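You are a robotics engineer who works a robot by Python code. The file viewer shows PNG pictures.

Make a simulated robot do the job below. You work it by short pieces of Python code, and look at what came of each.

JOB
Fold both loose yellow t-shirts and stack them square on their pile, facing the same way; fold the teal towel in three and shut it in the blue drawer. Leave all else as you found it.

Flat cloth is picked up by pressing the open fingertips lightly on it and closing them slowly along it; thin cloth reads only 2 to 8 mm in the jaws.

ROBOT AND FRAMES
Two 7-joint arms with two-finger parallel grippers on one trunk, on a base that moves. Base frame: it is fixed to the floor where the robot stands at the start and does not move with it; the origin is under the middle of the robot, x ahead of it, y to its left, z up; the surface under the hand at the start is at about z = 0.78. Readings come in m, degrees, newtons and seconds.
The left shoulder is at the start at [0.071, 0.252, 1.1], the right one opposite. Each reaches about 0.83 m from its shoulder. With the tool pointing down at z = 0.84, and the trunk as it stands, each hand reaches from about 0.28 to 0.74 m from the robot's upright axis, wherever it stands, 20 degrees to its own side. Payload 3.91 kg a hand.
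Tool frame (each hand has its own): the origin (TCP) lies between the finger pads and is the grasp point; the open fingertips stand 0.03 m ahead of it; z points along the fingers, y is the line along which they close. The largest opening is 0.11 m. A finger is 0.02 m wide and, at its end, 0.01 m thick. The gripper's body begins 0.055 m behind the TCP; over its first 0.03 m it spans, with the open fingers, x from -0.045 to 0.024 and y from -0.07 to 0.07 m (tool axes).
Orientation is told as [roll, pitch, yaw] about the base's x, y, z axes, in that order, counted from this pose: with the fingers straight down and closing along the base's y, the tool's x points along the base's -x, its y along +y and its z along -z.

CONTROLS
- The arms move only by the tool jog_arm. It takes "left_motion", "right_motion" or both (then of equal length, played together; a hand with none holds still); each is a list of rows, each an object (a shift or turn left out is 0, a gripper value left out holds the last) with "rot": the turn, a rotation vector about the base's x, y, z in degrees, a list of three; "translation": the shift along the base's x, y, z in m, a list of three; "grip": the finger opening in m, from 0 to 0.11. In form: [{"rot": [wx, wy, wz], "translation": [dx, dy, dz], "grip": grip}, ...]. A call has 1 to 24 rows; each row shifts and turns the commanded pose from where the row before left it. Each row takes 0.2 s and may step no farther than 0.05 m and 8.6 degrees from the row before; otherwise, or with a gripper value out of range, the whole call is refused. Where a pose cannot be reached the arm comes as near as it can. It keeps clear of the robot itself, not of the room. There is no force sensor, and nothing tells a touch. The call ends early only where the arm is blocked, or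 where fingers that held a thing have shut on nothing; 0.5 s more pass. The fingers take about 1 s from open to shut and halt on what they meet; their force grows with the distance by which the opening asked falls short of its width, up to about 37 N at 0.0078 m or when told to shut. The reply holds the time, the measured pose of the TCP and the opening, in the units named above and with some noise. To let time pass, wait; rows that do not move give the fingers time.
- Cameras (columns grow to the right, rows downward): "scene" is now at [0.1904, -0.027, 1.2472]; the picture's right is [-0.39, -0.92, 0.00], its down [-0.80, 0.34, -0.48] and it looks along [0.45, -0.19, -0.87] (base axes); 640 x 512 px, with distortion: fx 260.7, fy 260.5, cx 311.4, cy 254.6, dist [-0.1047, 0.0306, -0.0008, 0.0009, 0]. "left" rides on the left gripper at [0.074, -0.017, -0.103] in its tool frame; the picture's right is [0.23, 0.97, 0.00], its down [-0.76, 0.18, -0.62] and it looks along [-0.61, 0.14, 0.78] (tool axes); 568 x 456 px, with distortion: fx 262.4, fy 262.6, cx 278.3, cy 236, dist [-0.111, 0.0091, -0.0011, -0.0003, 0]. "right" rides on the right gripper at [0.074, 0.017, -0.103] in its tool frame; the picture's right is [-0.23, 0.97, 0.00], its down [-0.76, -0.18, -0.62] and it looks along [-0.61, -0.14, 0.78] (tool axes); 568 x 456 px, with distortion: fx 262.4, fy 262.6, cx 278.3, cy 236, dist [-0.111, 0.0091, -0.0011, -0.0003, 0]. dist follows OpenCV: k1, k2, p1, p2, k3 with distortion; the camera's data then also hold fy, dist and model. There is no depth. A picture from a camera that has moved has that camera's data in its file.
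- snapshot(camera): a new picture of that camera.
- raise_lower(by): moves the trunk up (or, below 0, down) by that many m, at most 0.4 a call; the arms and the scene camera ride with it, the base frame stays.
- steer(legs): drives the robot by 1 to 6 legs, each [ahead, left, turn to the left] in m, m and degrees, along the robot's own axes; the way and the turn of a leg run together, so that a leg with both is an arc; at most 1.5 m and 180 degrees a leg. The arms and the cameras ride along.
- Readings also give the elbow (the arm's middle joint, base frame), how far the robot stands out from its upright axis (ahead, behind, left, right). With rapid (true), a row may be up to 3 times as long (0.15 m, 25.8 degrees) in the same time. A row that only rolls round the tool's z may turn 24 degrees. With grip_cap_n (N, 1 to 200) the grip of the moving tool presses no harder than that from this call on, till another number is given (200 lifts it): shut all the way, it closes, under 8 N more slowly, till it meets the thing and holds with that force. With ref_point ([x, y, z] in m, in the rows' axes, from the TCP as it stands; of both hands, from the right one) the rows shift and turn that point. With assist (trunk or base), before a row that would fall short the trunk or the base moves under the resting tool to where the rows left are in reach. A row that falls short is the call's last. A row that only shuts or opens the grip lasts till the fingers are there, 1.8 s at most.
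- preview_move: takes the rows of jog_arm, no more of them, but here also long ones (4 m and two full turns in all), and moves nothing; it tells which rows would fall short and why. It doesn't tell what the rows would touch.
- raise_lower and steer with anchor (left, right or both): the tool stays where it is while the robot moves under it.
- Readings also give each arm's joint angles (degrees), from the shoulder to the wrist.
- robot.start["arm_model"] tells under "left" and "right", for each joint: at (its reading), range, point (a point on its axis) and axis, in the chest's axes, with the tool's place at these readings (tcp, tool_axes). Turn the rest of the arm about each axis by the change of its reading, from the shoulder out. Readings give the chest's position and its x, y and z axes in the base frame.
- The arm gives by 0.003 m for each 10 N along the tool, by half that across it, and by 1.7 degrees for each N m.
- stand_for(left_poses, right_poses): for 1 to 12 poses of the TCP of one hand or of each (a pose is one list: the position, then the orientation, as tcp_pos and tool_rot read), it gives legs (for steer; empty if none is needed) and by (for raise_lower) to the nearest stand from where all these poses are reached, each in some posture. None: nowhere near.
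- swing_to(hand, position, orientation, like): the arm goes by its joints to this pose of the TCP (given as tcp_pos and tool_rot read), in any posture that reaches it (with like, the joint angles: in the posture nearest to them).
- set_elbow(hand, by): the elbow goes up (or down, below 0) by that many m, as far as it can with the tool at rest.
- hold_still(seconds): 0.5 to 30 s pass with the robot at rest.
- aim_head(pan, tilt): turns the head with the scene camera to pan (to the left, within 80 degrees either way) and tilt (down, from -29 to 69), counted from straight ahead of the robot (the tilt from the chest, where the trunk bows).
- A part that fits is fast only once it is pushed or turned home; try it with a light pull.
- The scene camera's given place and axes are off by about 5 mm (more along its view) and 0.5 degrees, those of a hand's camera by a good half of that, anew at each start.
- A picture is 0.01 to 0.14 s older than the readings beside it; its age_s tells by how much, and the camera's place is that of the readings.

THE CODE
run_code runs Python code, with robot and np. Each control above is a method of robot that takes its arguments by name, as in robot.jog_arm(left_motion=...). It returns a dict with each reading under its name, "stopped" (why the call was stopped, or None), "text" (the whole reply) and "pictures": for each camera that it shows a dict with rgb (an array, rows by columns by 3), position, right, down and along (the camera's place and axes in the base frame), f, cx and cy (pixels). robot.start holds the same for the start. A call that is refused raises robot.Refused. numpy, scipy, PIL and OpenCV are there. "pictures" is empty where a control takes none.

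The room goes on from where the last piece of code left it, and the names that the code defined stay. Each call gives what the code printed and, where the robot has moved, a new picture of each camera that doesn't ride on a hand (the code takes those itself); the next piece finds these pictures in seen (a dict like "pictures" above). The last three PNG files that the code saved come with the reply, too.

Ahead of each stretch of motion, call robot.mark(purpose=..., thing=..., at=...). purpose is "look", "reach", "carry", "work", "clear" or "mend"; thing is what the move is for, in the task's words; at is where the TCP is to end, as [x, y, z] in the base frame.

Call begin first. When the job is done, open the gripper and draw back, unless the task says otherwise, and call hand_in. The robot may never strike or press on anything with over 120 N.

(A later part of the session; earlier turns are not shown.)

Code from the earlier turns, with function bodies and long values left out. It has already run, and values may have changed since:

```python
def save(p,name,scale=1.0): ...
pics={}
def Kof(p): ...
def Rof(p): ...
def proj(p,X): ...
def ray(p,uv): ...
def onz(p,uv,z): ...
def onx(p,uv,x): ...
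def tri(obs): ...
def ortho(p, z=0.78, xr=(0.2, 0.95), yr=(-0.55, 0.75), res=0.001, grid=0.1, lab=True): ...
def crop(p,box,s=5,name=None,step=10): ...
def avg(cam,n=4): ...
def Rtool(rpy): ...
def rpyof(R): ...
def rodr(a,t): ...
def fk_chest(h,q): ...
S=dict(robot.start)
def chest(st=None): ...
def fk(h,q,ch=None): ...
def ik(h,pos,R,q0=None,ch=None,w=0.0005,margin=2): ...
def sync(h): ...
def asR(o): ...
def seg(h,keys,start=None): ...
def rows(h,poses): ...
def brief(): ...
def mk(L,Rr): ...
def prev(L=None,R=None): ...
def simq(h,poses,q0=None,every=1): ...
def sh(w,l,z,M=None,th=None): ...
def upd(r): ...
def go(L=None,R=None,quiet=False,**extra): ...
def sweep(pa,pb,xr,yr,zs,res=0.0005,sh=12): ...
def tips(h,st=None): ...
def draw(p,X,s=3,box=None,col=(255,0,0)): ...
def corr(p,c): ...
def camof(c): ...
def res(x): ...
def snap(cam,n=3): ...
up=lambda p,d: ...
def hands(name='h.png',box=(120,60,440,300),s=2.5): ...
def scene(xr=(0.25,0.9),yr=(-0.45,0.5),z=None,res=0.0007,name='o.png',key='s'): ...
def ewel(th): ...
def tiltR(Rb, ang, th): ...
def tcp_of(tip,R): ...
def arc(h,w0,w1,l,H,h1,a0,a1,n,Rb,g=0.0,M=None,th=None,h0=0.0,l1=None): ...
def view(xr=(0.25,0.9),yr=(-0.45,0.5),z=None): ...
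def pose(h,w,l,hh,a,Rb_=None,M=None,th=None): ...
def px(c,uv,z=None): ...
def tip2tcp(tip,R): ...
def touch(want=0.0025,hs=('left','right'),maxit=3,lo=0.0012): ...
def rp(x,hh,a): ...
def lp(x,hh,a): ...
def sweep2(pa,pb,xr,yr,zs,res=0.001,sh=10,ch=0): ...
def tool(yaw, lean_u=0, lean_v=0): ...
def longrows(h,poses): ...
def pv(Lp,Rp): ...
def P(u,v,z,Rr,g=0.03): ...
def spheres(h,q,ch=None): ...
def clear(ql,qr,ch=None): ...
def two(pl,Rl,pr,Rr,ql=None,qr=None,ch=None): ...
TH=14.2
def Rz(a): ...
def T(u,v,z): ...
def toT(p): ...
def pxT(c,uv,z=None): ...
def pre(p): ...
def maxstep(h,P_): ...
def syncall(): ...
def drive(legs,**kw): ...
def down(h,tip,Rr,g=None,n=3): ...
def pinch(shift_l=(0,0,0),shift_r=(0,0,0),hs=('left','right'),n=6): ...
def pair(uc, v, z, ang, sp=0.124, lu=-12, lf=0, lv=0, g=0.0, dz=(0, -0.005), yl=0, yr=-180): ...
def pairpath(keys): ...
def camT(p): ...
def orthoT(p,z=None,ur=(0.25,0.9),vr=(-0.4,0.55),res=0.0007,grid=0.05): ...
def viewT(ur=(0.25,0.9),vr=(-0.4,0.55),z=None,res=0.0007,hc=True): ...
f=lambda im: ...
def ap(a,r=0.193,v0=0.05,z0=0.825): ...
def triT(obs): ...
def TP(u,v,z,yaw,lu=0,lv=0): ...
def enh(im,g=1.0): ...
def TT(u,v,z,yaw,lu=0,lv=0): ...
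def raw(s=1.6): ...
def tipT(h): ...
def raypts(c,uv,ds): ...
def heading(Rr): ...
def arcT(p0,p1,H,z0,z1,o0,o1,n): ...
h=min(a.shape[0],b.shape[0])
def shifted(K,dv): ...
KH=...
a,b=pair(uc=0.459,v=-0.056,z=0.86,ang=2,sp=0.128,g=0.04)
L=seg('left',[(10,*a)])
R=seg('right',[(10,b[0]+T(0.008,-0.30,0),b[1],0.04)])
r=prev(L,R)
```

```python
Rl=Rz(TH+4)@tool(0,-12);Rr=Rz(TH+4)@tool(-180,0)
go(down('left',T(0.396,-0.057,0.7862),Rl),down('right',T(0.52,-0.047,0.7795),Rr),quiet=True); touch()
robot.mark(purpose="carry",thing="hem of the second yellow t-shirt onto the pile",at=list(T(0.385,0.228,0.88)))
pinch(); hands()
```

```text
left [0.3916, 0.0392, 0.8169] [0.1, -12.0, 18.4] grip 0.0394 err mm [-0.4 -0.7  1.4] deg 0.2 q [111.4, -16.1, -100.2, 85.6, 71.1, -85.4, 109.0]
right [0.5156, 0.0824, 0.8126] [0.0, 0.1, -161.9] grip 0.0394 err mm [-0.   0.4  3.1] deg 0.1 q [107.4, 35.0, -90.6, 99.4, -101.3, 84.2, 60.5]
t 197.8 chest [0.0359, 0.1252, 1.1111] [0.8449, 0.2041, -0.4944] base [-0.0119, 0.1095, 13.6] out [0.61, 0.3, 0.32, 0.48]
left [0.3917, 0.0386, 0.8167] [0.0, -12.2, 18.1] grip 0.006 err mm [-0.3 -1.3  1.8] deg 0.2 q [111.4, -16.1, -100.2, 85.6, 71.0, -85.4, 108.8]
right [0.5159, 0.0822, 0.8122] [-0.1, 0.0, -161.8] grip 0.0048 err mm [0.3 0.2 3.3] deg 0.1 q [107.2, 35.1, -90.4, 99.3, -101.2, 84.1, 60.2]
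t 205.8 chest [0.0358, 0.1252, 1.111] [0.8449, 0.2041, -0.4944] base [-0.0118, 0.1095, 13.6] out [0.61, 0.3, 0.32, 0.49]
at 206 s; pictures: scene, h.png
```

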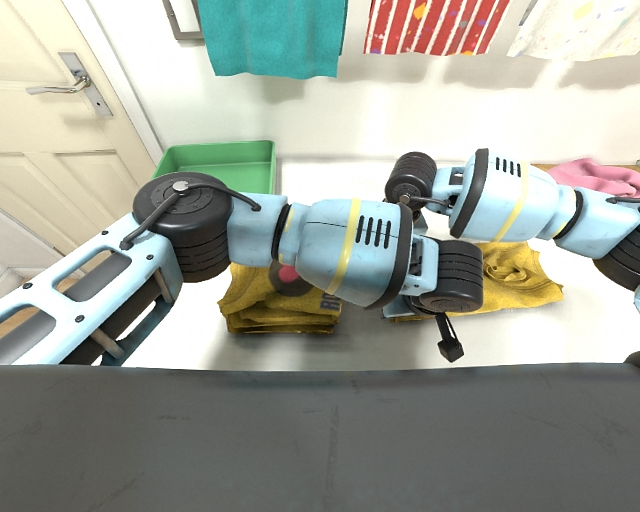

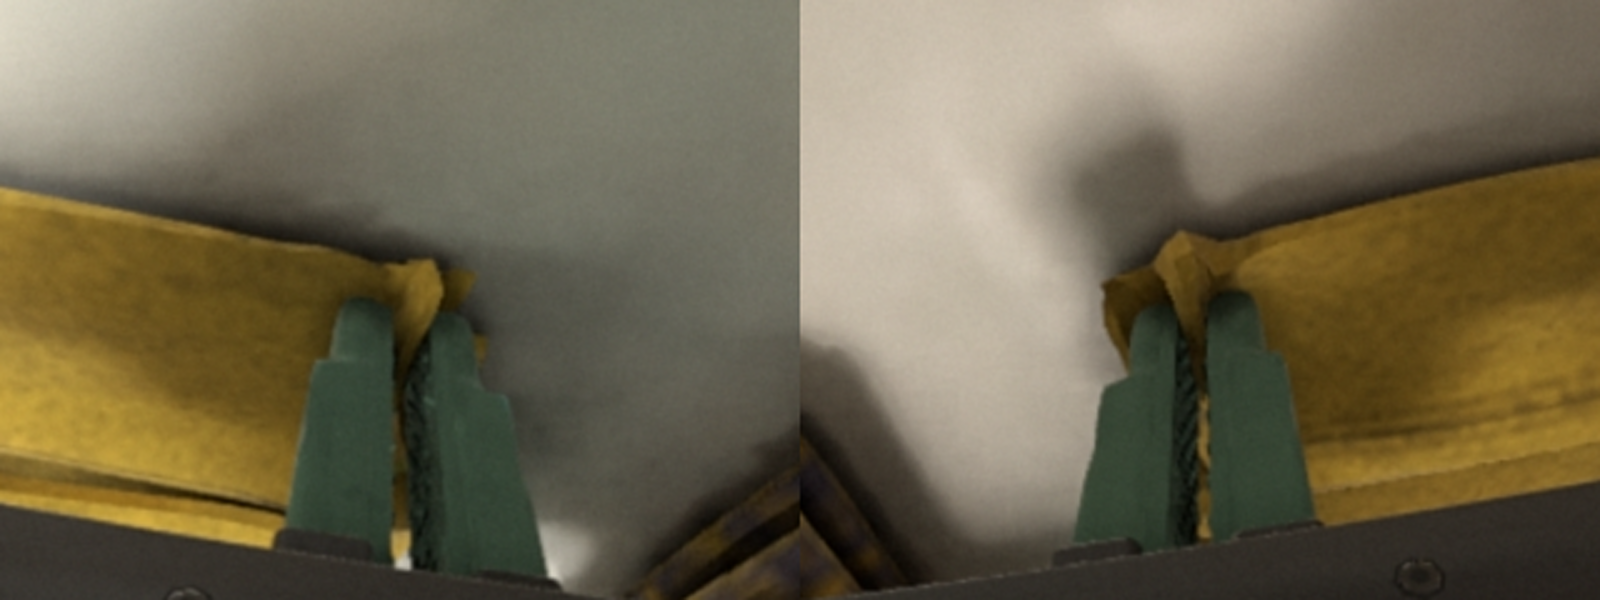

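```python
kh=dict(sp=0.125)
KH=[(2,dict(uc=0.458,v=-0.048,z=0.825,ang=4,**kh)),(4,dict(uc=0.453,v=0.0,z=0.93,ang=2,**kh)),(4,dict(uc=0.446,v=0.105,z=0.99,ang=0,**kh)),(3,dict(uc=0.445,v=0.175,z=0.962,ang=0,**kh)),(3,dict(uc=0.445,v=0.222,z=0.895,ang=0,**kh))]
L,R=pairpath(KH); r=prev(L,R)
if 'every row' in r['text']:
    go(L,R); viewT(z=0.84,ur=(0.28,0.68),vr=(-0.28,0.36),res=0.0005)
```

```text
preview: every row is in reach
left [0.3102, 0.3069, 0.9239] [-0.2, -11.9, 14.2] grip 0.006 err mm [-0.1 -0.6 -0.4] deg 0.2 q [120.4, 35.1, -89.0, 137.6, 79.9, -93.1, 102.8]
right [0.4375, 0.3392, 0.9197] [0.0, 0.0, -165.7] grip 0.0046 err mm [-0.  -0.5 -0.3] deg 0.1 q [119.0, -7.4, -87.6, 69.9, -91.4, 92.1, 76.7]
t 209.5 chest [0.0365, 0.1251, 1.1114] [0.8448, 0.2041, -0.4945] base [-0.0118, 0.1095, 13.6] out [0.6, 0.3, 0.48, 0.31]
at 210 s; pictures: scene, h.png, o.png
```

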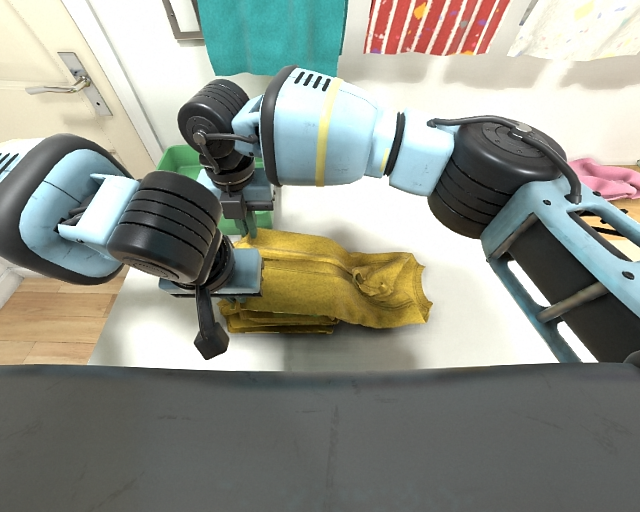

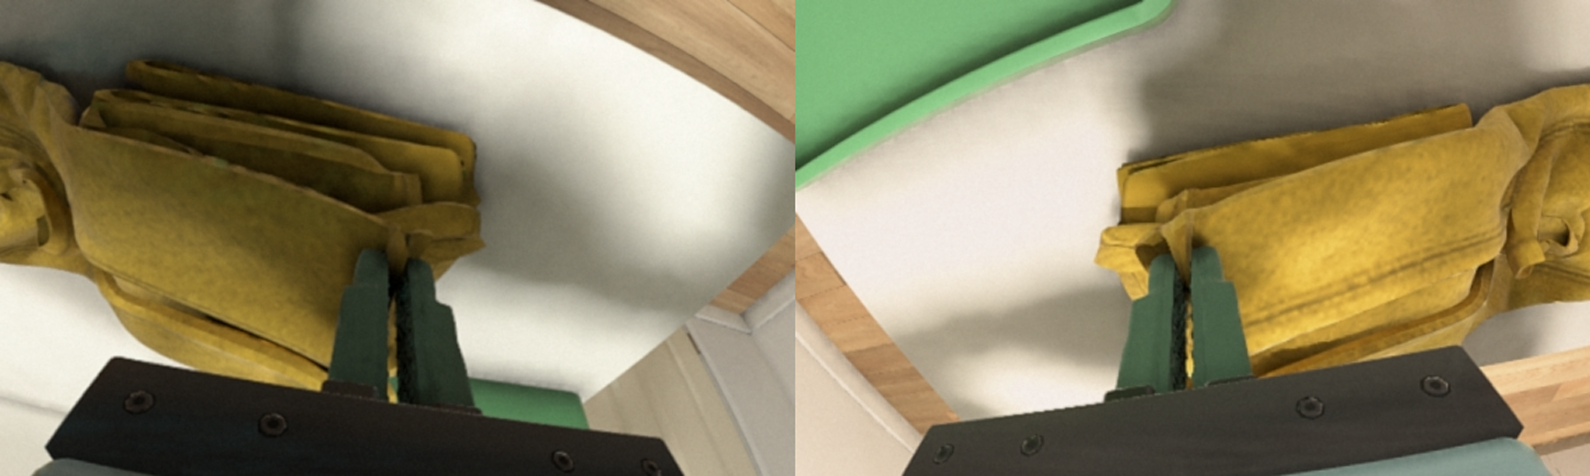

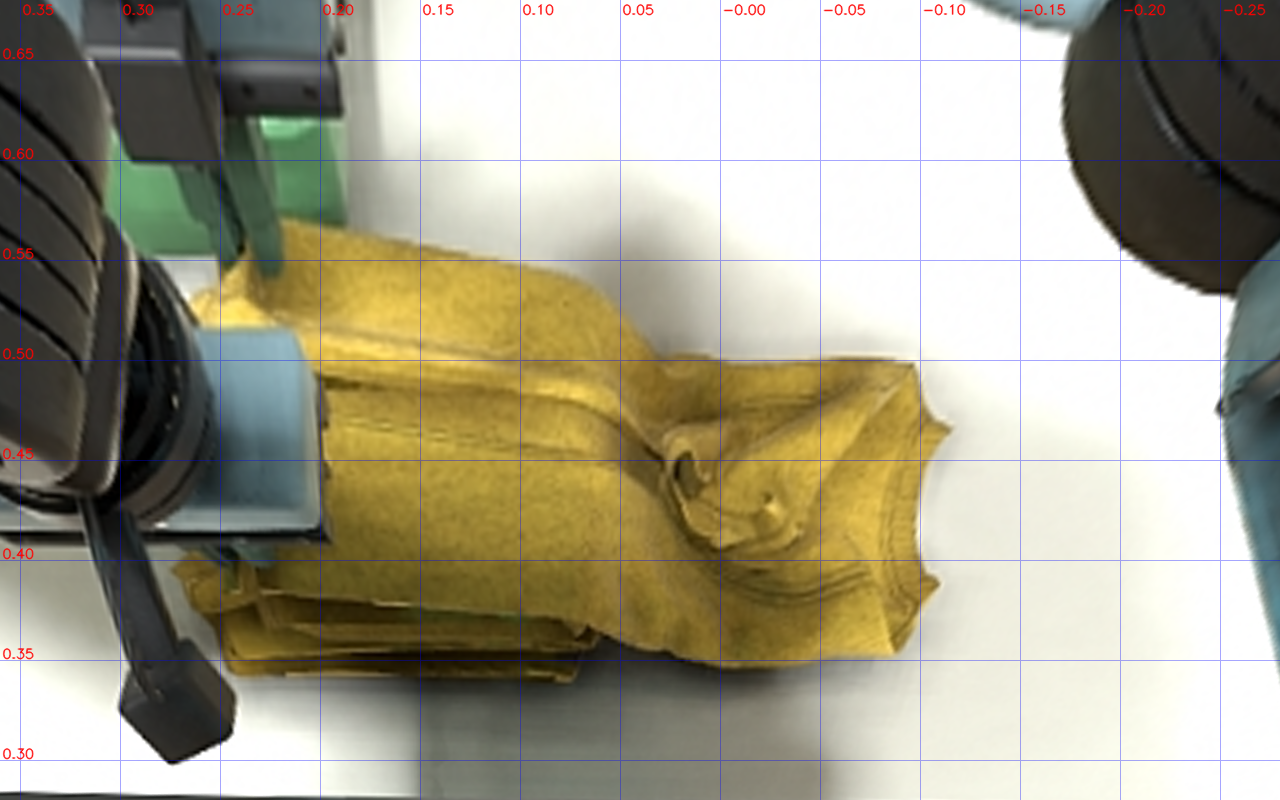

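```python
print('collar',[pxT('s',uv,0.787) for uv in ((425,266),(411,252),(432,303),(426,321))])
L,R=pairpath([(1,dict(uc=0.444,v=0.226,z=0.875,ang=0,**kh)),(3,dict(uc=0.444,v=0.217,z=0.857,ang=0,**kh))]); go(L,R)
hands('h0.png')
robot.mark(purpose="reach",thing="shoulders of the second yellow t-shirt",at=list(T(0.39,-0.11,0.87)))
K=[(2,dict(uc=0.444,v=0.223,z=0.858,ang=0,g=0.016,**kh)),(2,dict(uc=0.444,v=0.229,z=0.862,ang=0,g=0.028,**kh)),(2,dict(uc=0.444,v=0.222,z=0.905,ang=0,g=0.036,**kh)),(4,dict(uc=0.446,v=0.08,z=0.91,ang=0,g=0.038,**kh)),(4,dict(uc=0.45,v=-0.045,z=0.89,ang=0,g=0.038,sp=0.125,lu=-12,lf=0))]
L,R=pairpath(K); r=prev(L,R)
if 'every row' in r['text']:
    go(L,R); viewT(z=0.86,ur=(0.28,0.68),vr=(-0.28,0.36),res=0.0005)
```

```text
collar [array([ 0.4992, -0.1449,  0.787 ]), array([ 0.5373, -0.1223,  0.787 ]), array([ 0.4113, -0.1362,  0.787 ]), array([ 0.3743, -0.1141,  0.787 ])]
left [0.3112, 0.3021, 0.8861] [-0.1, -11.9, 14.4] grip 0.0048 err mm [ 0.6 -0.3 -0.2] deg 0.2 q [115.9, 34.0, -92.8, 136.8, 72.8, -91.7, 103.7]
right [0.4374, 0.3337, 0.8815] [-0.1, -0.1, -165.8] grip 0.0046 err mm [-0.4 -0.9 -0.5] deg 0.1 q [115.6, -6.4, -90.0, 71.3, -93.9, 89.0, 77.0]
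t 212.2 chest [0.0366, 0.1252, 1.1112] [0.8447, 0.2041, -0.4949] base [-0.0118, 0.1095, 13.6] out [0.6, 0.3, 0.48, 0.31]
preview: every row is in reach
left [0.3813, 0.049, 0.9194] [0.1, -11.7, 14.3] grip 0.0358 err mm [ 0.6 -0.9  0.1] deg 0.3 q [121.0, -13.0, -90.2, 93.1, 80.1, -92.9, 106.6]
right [0.5077, 0.0815, 0.9147] [-0.1, 0.1, -165.7] grip 0.0386 err mm [-0.2 -0.6 -0.3] deg 0.2 q [117.8, 36.5, -86.9, 104.2, -91.1, 92.2, 67.0]
t 215.6 chest [0.0368, 0.1252, 1.1103] [0.8442, 0.2041, -0.4957] base [-0.0118, 0.1094, 13.6] out [0.6, 0.3, 0.32, 0.49]
at 216 s; pictures: scene, h0.png, h.png, o.png
```

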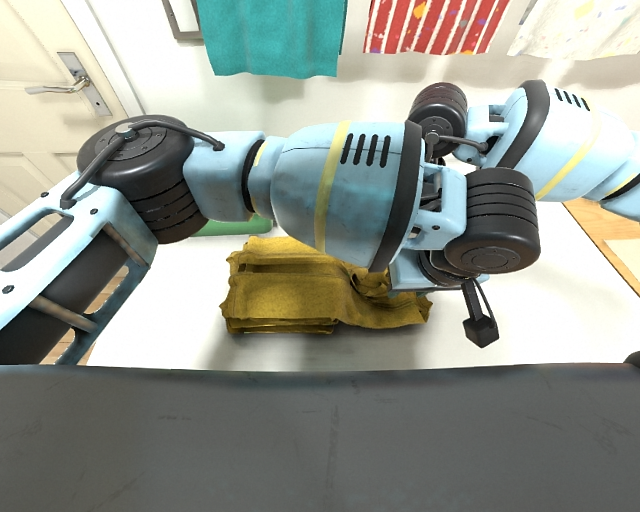

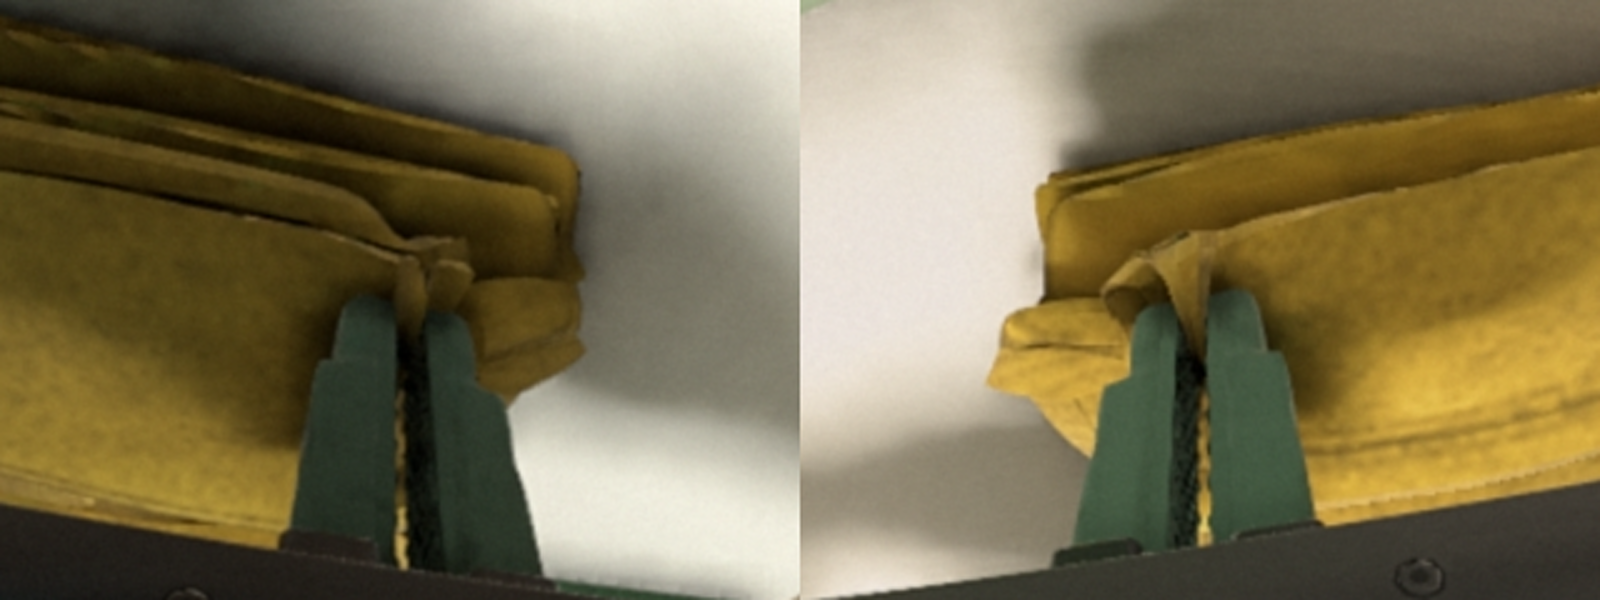

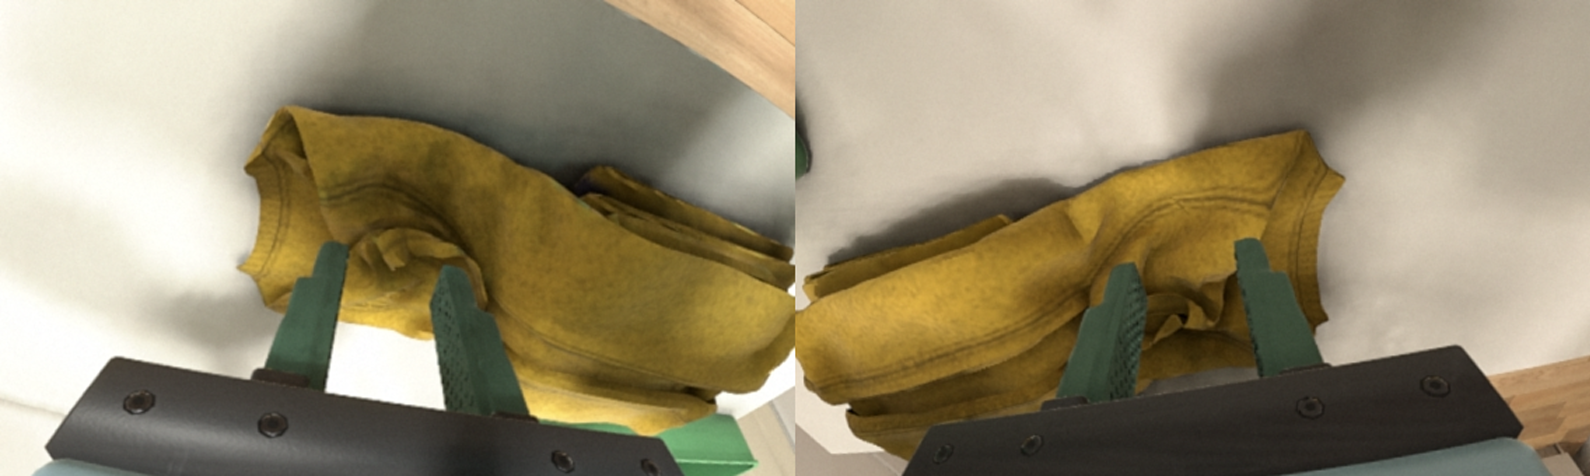

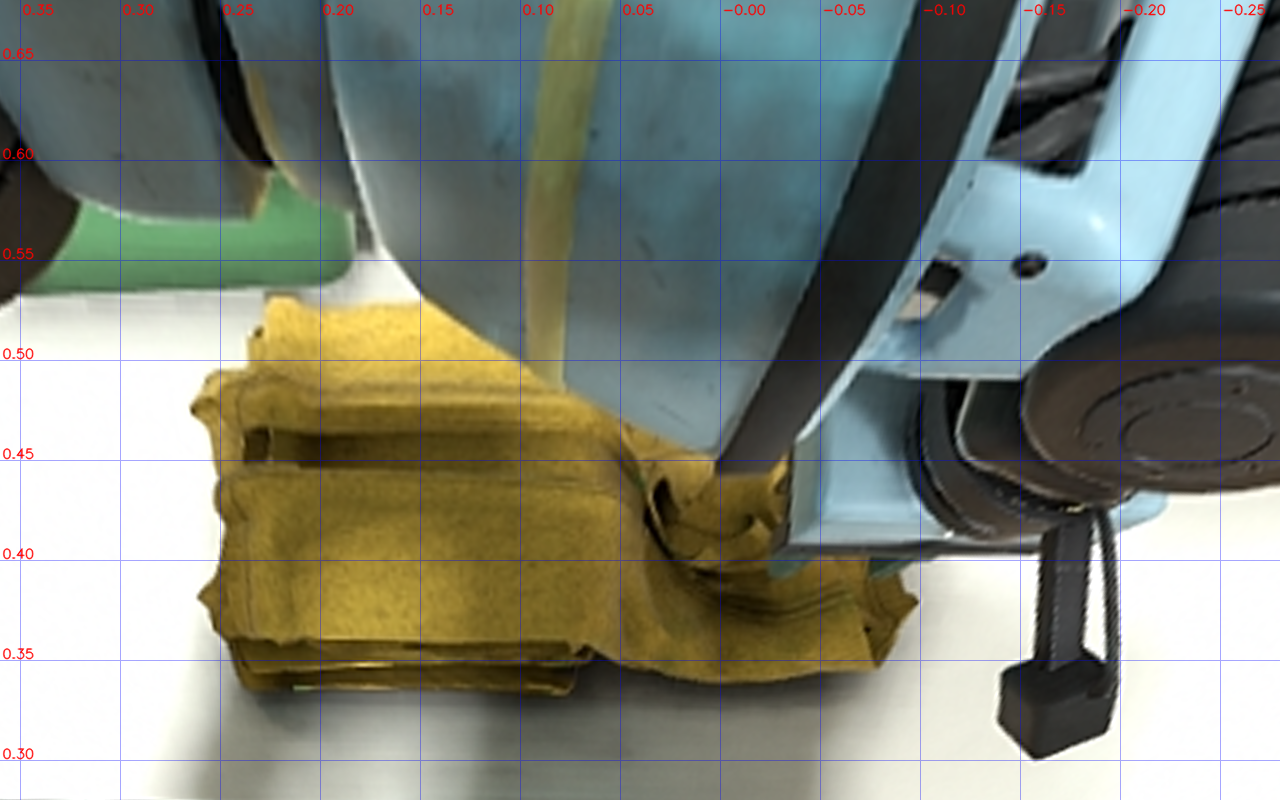

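```python
pics['l_prev']=pics['l'];pics['r_prev']=pics['r']
drive([[0,-0.055,0]])
pics['l']=snap('left');pics['r']=snap('right')
a_=orthoT(pics['l'],0.789,(0.34,0.58),(-0.19,0.05),0.00035,0.02);b_=orthoT(pics['r'],0.785,(0.34,0.58),(-0.19,0.05),0.00035,0.02)
save(enh(np.hstack([a_,b_]),1.2),'o.png',1.1)
save(np.hstack([pics[c]['rgb'][:340] for c in 'lr']),'h.png',1.4)
```

```text
left [0.3941, -0.0049, 0.9187] [0.0, -11.8, 14.3] grip 0.0358 err mm [0. 0. 0.] deg 0.0 q [121.0, -12.9, -90.3, 93.3, 80.0, -92.8, 106.7]
right [0.521, 0.0276, 0.9147] [0.0, 0.1, -165.8] grip 0.0386 err mm [0. 0. 0.] deg 0.0 q [117.8, 36.4, -86.9, 104.1, -91.1, 92.3, 67.0]
t 217.0 chest [0.0498, 0.0708, 1.1106] [0.8442, 0.2042, -0.4957] base [-0.001, 0.0578, 13.8] out [0.6, 0.3, 0.32, 0.49]
at 217 s; pictures: scene, o.png, h.png
```

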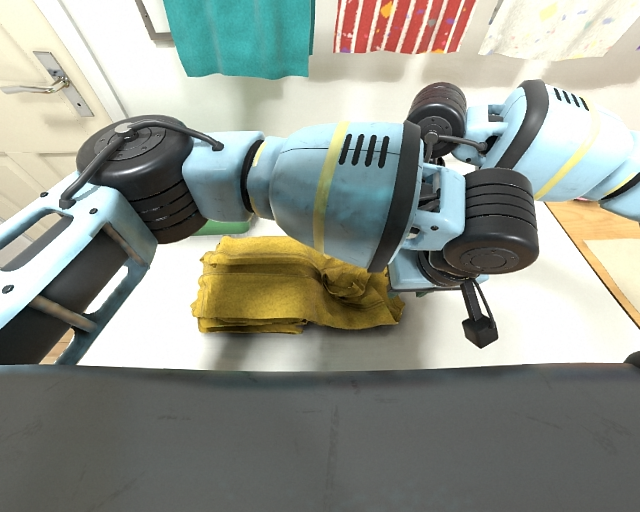

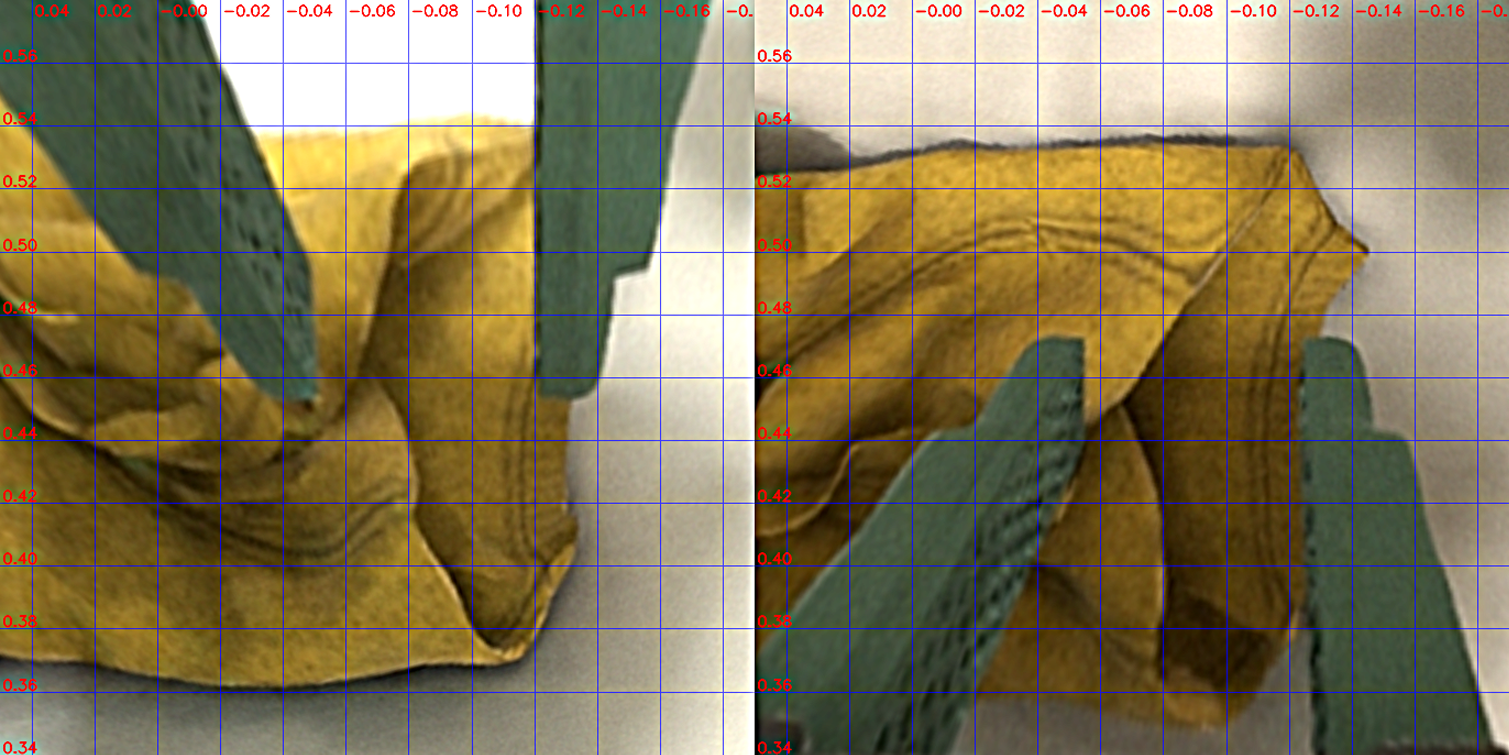

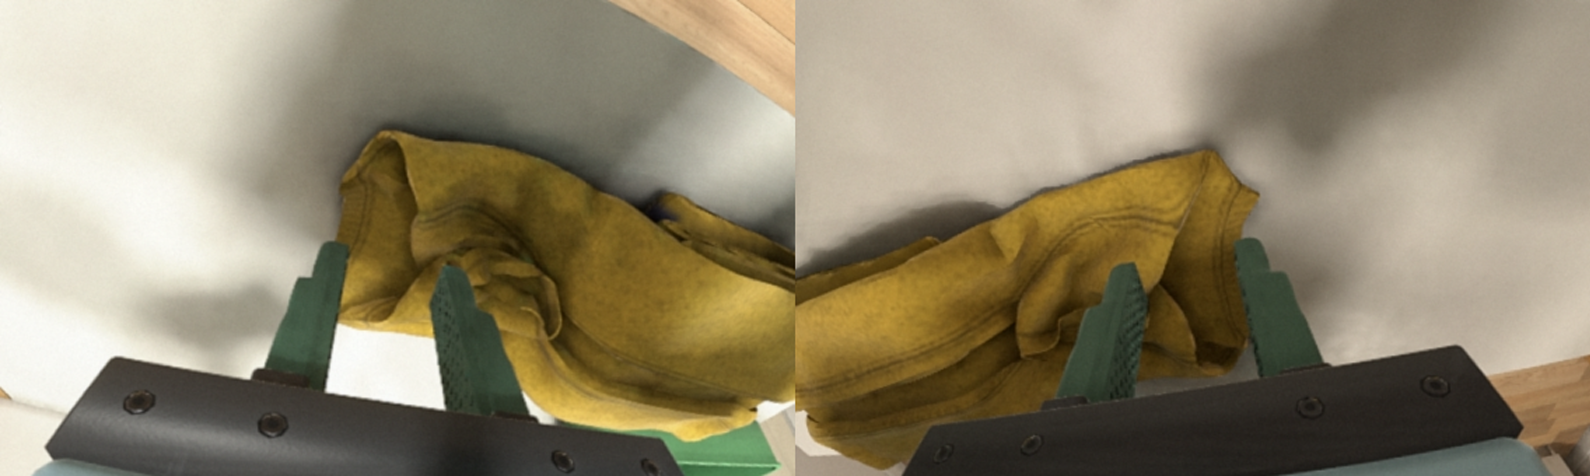

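```python
Rl=Rz(TH-2)@tool(0,-12);Rr=Rz(TH-2)@tool(-180,0)
L=down('left',T(0.386,-0.102,0.7865),Rl,0.038,4);R=down('right',T(0.517,-0.107,0.7798),Rr,0.038,4)
r=prev(L,R)
if 'every row' in r['text']:
    go(L,R,quiet=True); touch(); hands('h0.png')
    robot.mark(purpose="work",thing="fold the second yellow t-shirt in half on the pile",at=list(T(0.385,0.24,0.9)))
    pinch(); hands()
```

```text
preview: every row is in reach
left [0.3933, -0.0058, 0.8182] [0.2, -11.9, 12.1] grip 0.0358 err mm [ 0.2 -0.3  2.4] deg 0.2 q [112.4, -13.7, -100.6, 90.8, 71.1, -84.5, 105.7]
right [0.5272, 0.0236, 0.8119] [-0.4, 0.1, -167.6] grip 0.0355 err mm [-0.3  0.5  2.1] deg 0.5 q [108.0, 36.1, -91.3, 100.5, -100.8, 83.3, 66.3]
t 219.3 chest [0.0493, 0.0711, 1.1102] [0.8442, 0.204, -0.4958] base [-0.0009, 0.0576, 13.8] out [0.61, 0.3, 0.32, 0.49]
left [0.3931, -0.0056, 0.818] [0.1, -12.3, 12.1] grip 0.0043 err mm [-0.  -0.1  2.8] deg 0.3 q [112.4, -13.6, -100.7, 91.1, 70.7, -84.6, 106.0]
right [0.5276, 0.0237, 0.8122] [0.0, 0.0, -167.8] grip 0.0062 err mm [0.1 0.6 3. ] deg 0.0 q [108.0, 35.8, -91.3, 100.2, -100.8, 83.7, 66.4]
t 227.2 chest [0.0492, 0.0714, 1.1103] [0.8443, 0.2039, -0.4956] base [-0.0009, 0.0576, 13.8] out [0.61, 0.3, 0.32, 0.49]
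at 227 s; pictures: scene, h0.png, h.png
```

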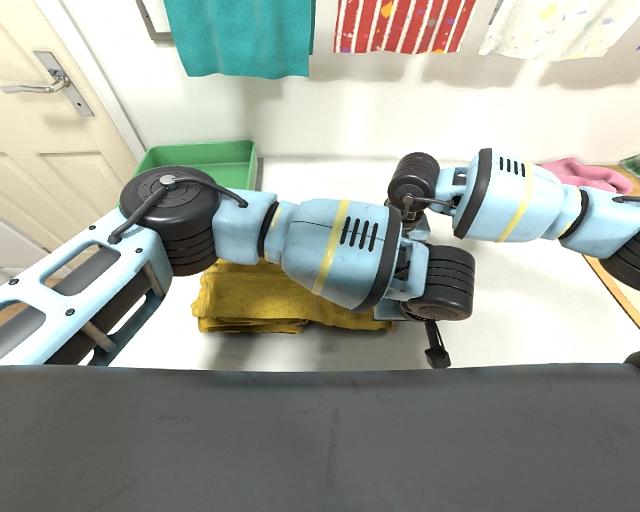

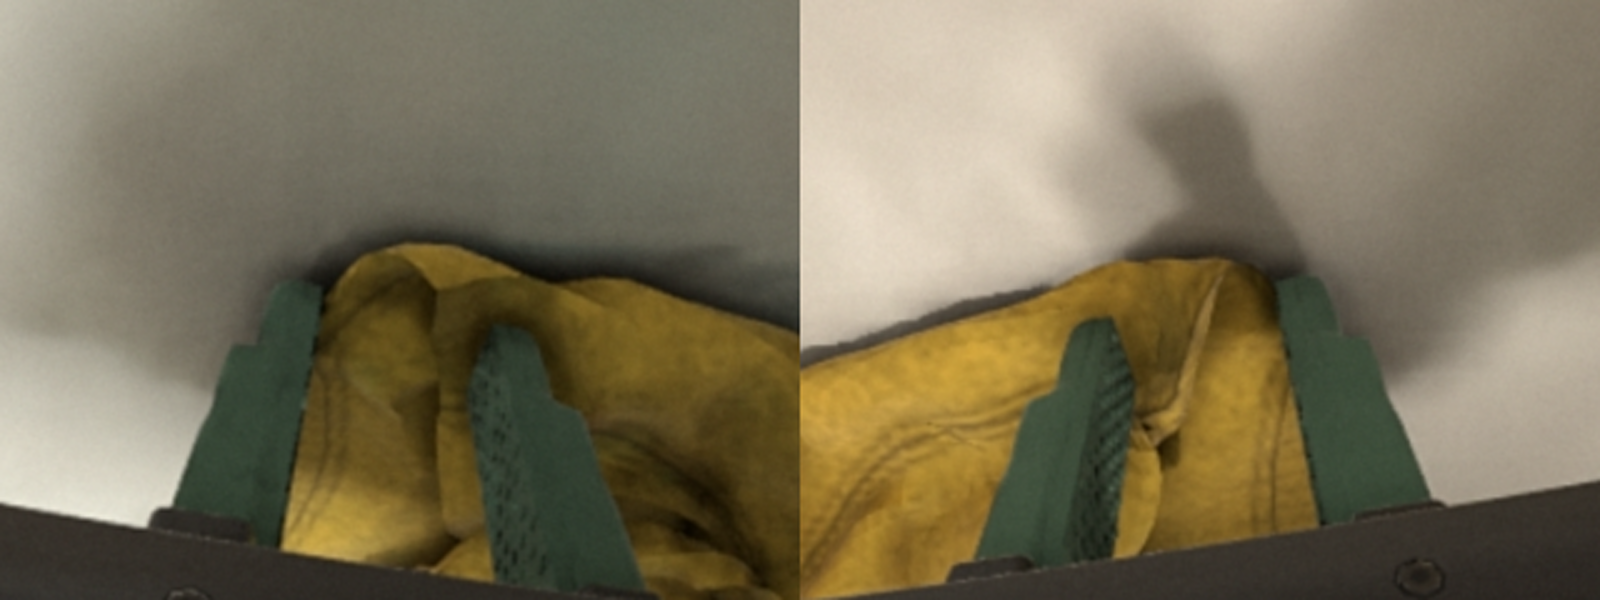

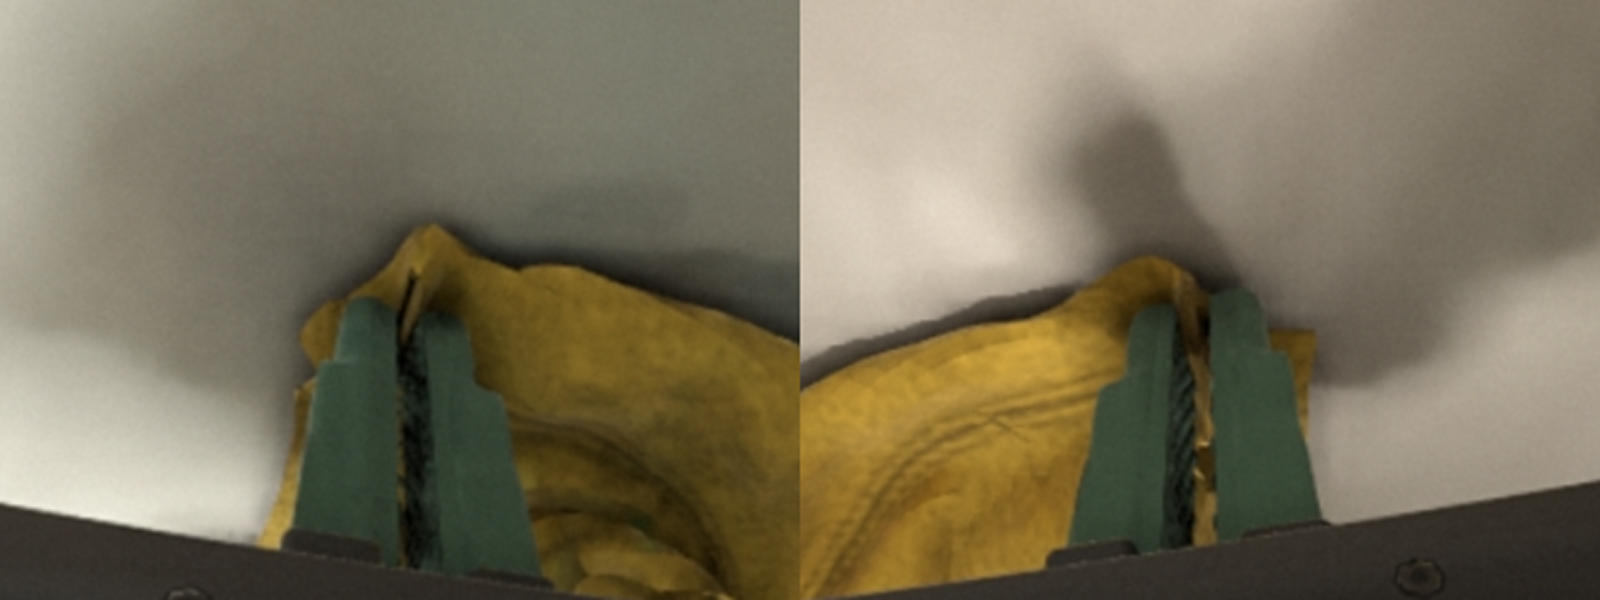

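```python
k2=dict(sp=0.13,lu=-12,lf=0,dz=(0,-0.005))
K=[(2,dict(uc=0.451,v=-0.107,z=0.83,ang=-2,**k2)),(2,dict(uc=0.449,v=-0.108,z=0.89,ang=-1,lv=2,**k2)),(2,dict(uc=0.447,v=-0.095,z=0.95,ang=0,lv=5,**k2)),(3,dict(uc=0.446,v=-0.055,z=1.008,ang=0,lv=10,**k2))]
L,R=pairpath(K); r=prev(L,R)
if 'every row' in r['text']:
    go(L,R); hands('h0.png',(0,0,568,340),1.4)
    if S['left_grip_width']>0.001 and S['right_grip_width']>0.001:
        drive([[0,0.195,0]]); print(tipT('left'),tipT('right'))
        viewT(z=0.86,ur=(0.28,0.68),vr=(-0.1,0.45),res=0.0005)
```

```text
preview: every row is in reach
left [0.3753, 0.0437, 1.0378] [-10.5, -11.8, 16.5] grip 0.0038 err mm [-0.3  0.1  0.9] deg 0.3 q [127.6, -0.3, -75.3, 107.5, 87.3, -96.0, 109.7]
right [0.5067, 0.0778, 1.0329] [10.0, 0.0, -165.9] grip 0.0043 err mm [-0.9  0.7  0.4] deg 0.1 q [137.6, 22.2, -93.0, 94.0, -76.5, 102.1, 70.7]
t 229.5 chest [0.0499, 0.0709, 1.1107] [0.8442, 0.2039, -0.4957] base [-0.001, 0.0576, 13.8] out [0.6, 0.3, 0.31, 0.42]
left [0.3298, 0.2333, 1.0371] [-10.4, -11.7, 16.4] grip 0.0038 err mm [0. 0. 0.] deg 0.0 q [127.6, -0.4, -75.4, 107.5, 87.2, -96.0, 109.7]
right [0.4609, 0.2665, 1.0326] [10.0, 0.0, -166.0] grip 0.0043 err mm [0. 0. 0.] deg 0.0 q [137.5, 22.3, -93.0, 94.0, -76.6, 102.1, 70.7]
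t 232.8 chest [0.004, 0.2615, 1.1107] [0.8448, 0.2014, -0.4957] base [-0.0435, 0.2499, 13.3] out [0.6, 0.3, 0.31, 0.42]
[0.38314045 0.14008734 1.00820593] [0.5121736  0.1400856  1.00305577]
at 233 s; pictures: scene, h0.png, h.png, o.png
```

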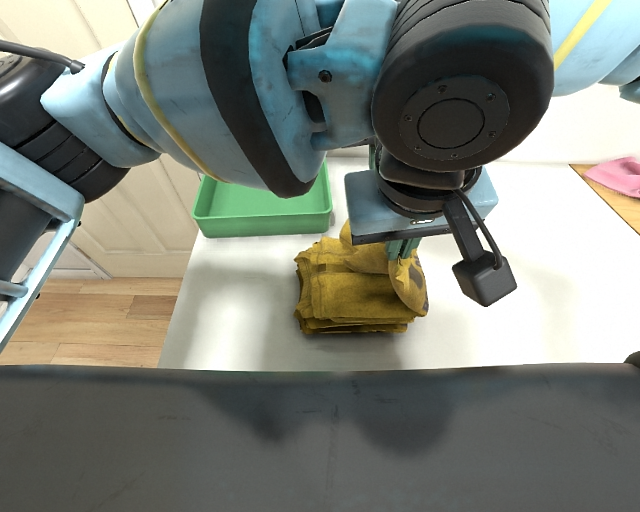

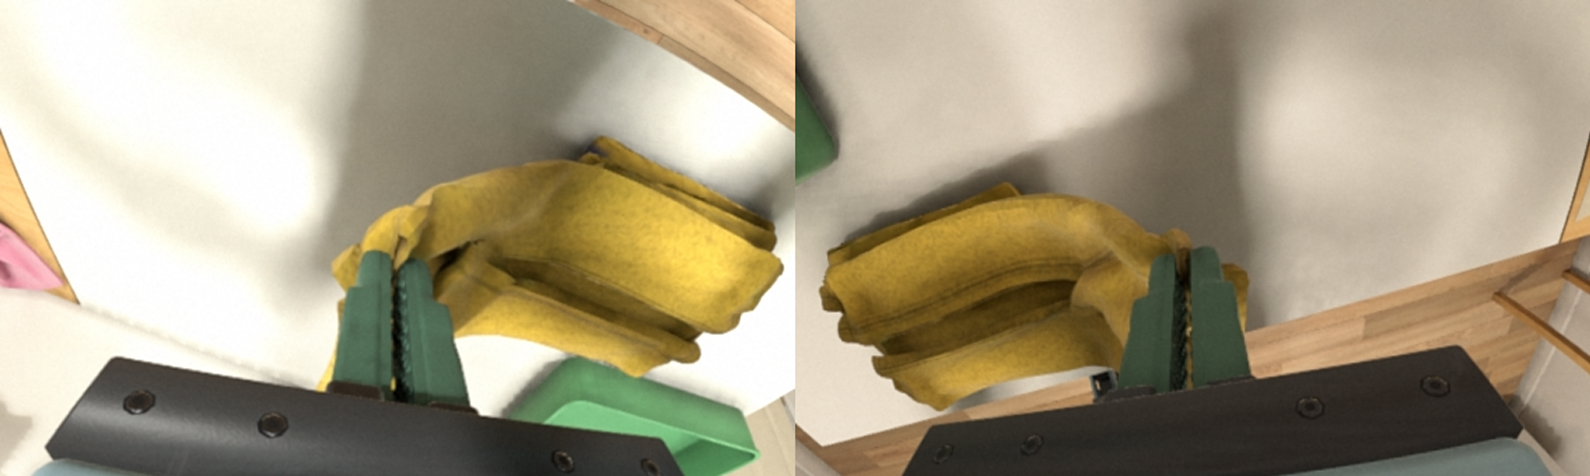

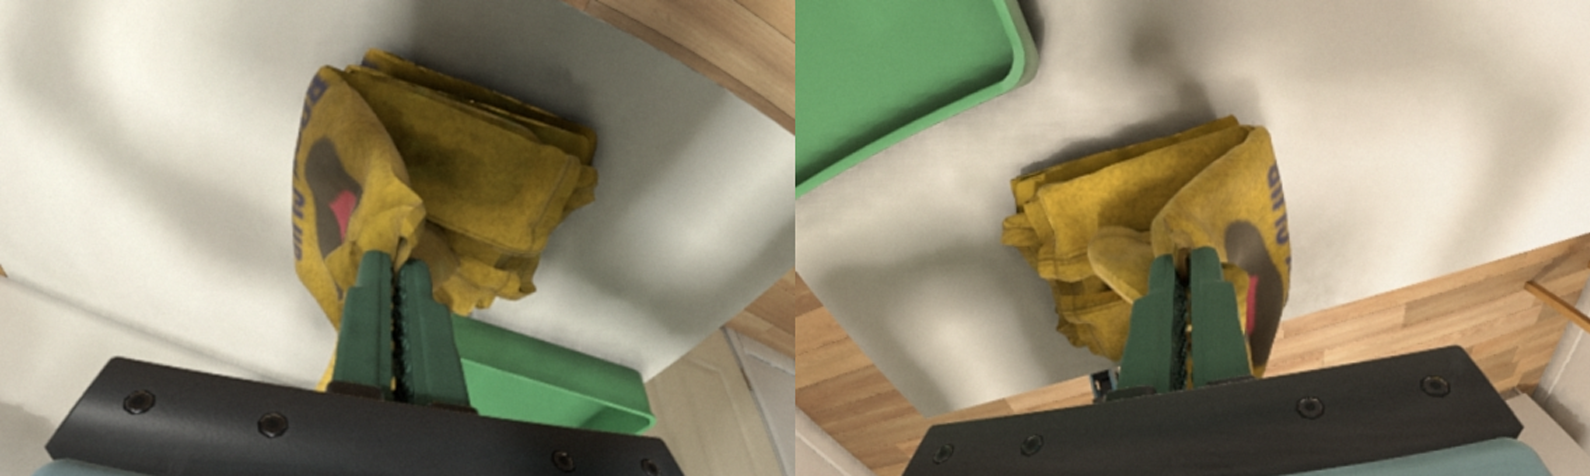

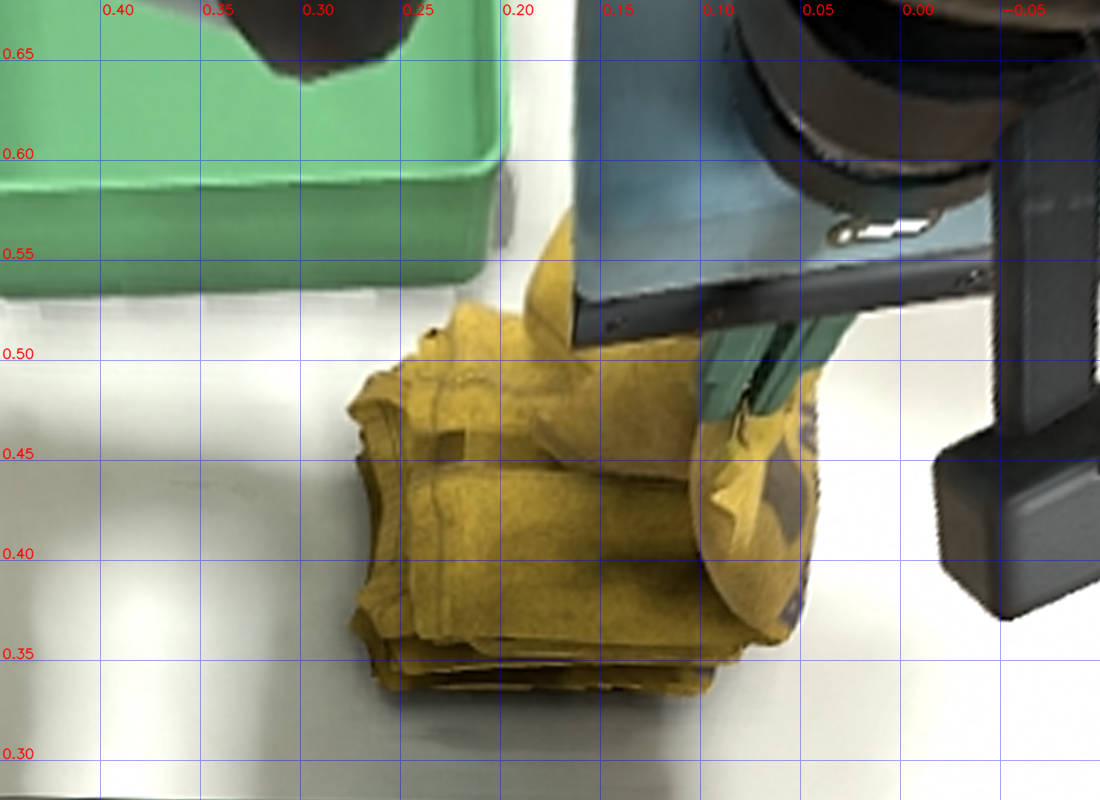

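```python
import time
brief()
print(tipT('left'),tipT('right'))
```

```text
left [0.3298, 0.2333, 1.0371] [-10.4, -11.7, 16.4] grip 0.0038 err mm [0. 0. 0.] deg 0.0 q [127.6, -0.4, -75.4, 107.5, 87.2, -96.0, 109.7]
right [0.4609, 0.2665, 1.0326] [10.0, 0.0, -166.0] grip 0.0043 err mm [0. 0. 0.] deg 0.0 q [137.5, 22.3, -93.0, 94.0, -76.6, 102.1, 70.7]
t 232.8 chest [0.004, 0.2615, 1.1107] [0.8448, 0.2014, -0.4957] base [-0.0435, 0.2499, 13.3] out [0.6, 0.3, 0.31, 0.42]
[0.38314045 0.14008734 1.00820593] [0.5121736  0.1400856  1.00305577]
at 233 s; pictures: none, as the robot has not moved
```

```python
pics['s']=snap('scene');save(pics['s'],'s.png',1.6)
hands('h.png',(0,0,568,456),1.3)
```

```text
at 234 s; pictures: s.png, h.png
```

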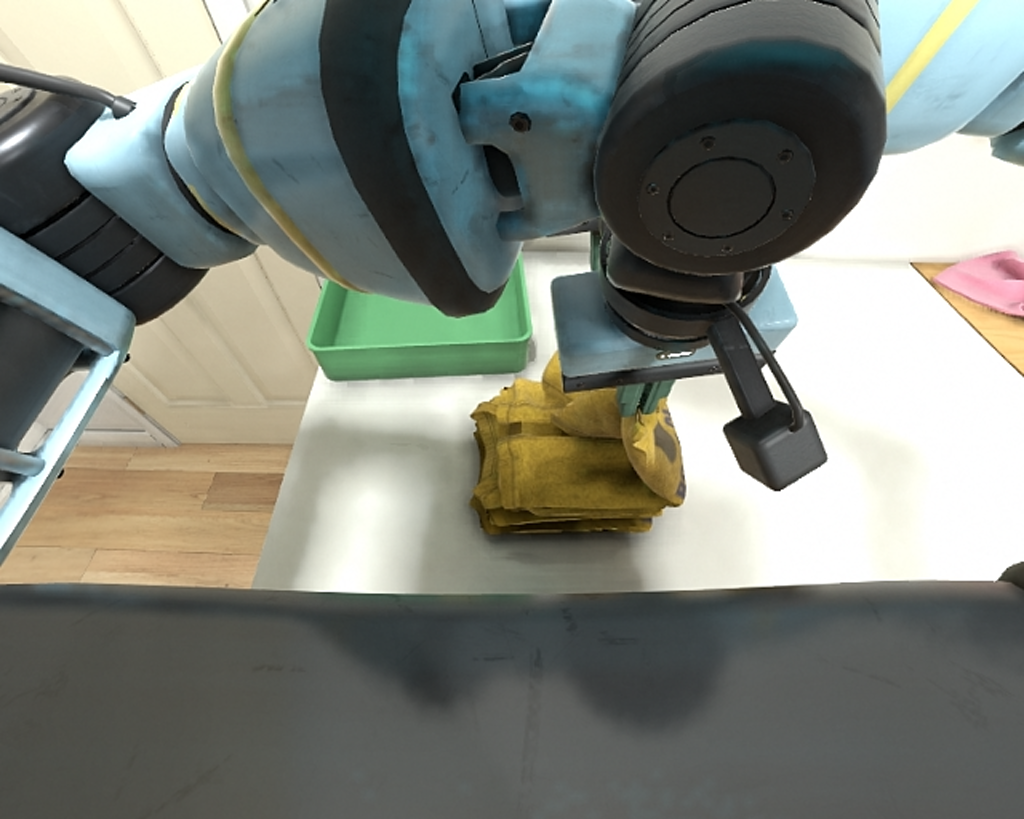

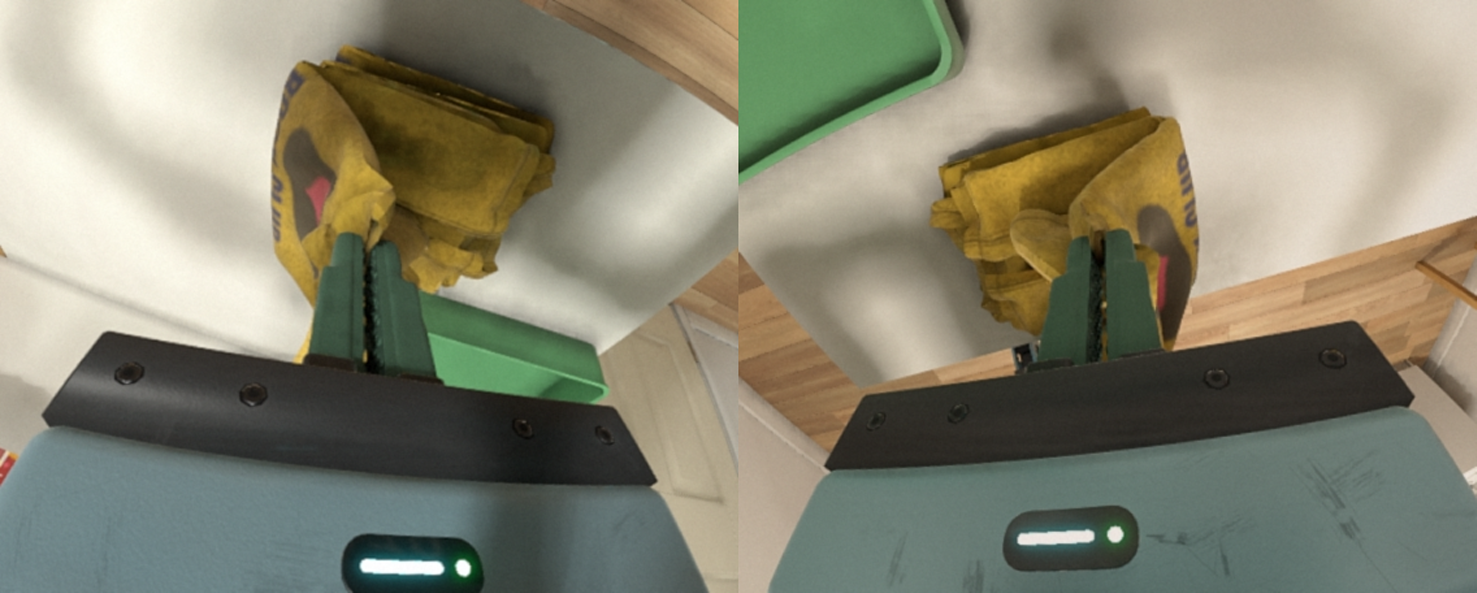

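```python
k2=dict(sp=0.13,lu=-12,lf=0,dz=(0,-0.005))
L,R=pairpath([(3,dict(uc=0.446,v=0.188,z=0.985,ang=0,lv=17,**k2)),(3,dict(uc=0.445,v=0.222,z=0.94,ang=0,lv=23,**k2)),(3,dict(uc=0.444,v=0.236,z=0.902,ang=0,lv=28,**k2))])
r=prev(L,R)
if 'every row' in r['text']:
    robot.mark(purpose='work',thing='fold the second yellow t-shirt in half on the pile',at=L[-1][0].tolist())
    go(L,R)
    pics['s']=snap('scene');crop(pics['s'],(240,170,480,370),4,'s.png')
    hands('h.png',(100,0,480,300),2)
    print(tipT('left'),tipT('right'))
```

```text
preview: every row is in reach
left [0.2997, 0.3333, 0.9284] [-28.5, -10.6, 20.0] grip 0.0038 err mm [-0.4 -0.3  0.5] deg 0.1 q [106.3, 28.8, -79.4, 136.1, 64.9, -78.1, 109.7]
right [0.4321, 0.3666, 0.9233] [27.9, -0.1, -165.9] grip 0.0043 err mm [-0.  -0.7 -0.2] deg 0.2 q [131.1, -5.3, -107.0, 74.8, -80.7, 103.1, 75.7]
t 236.3 chest [0.0039, 0.2613, 1.1112] [0.8451, 0.2016, -0.4951] base [-0.0436, 0.2501, 13.3] out [0.6, 0.3, 0.45, 0.31]
[0.37857528 0.23584613 0.90248539] [0.50875625 0.23536355 0.89678707]
at 237 s; pictures: scene, s.png, h.png
```

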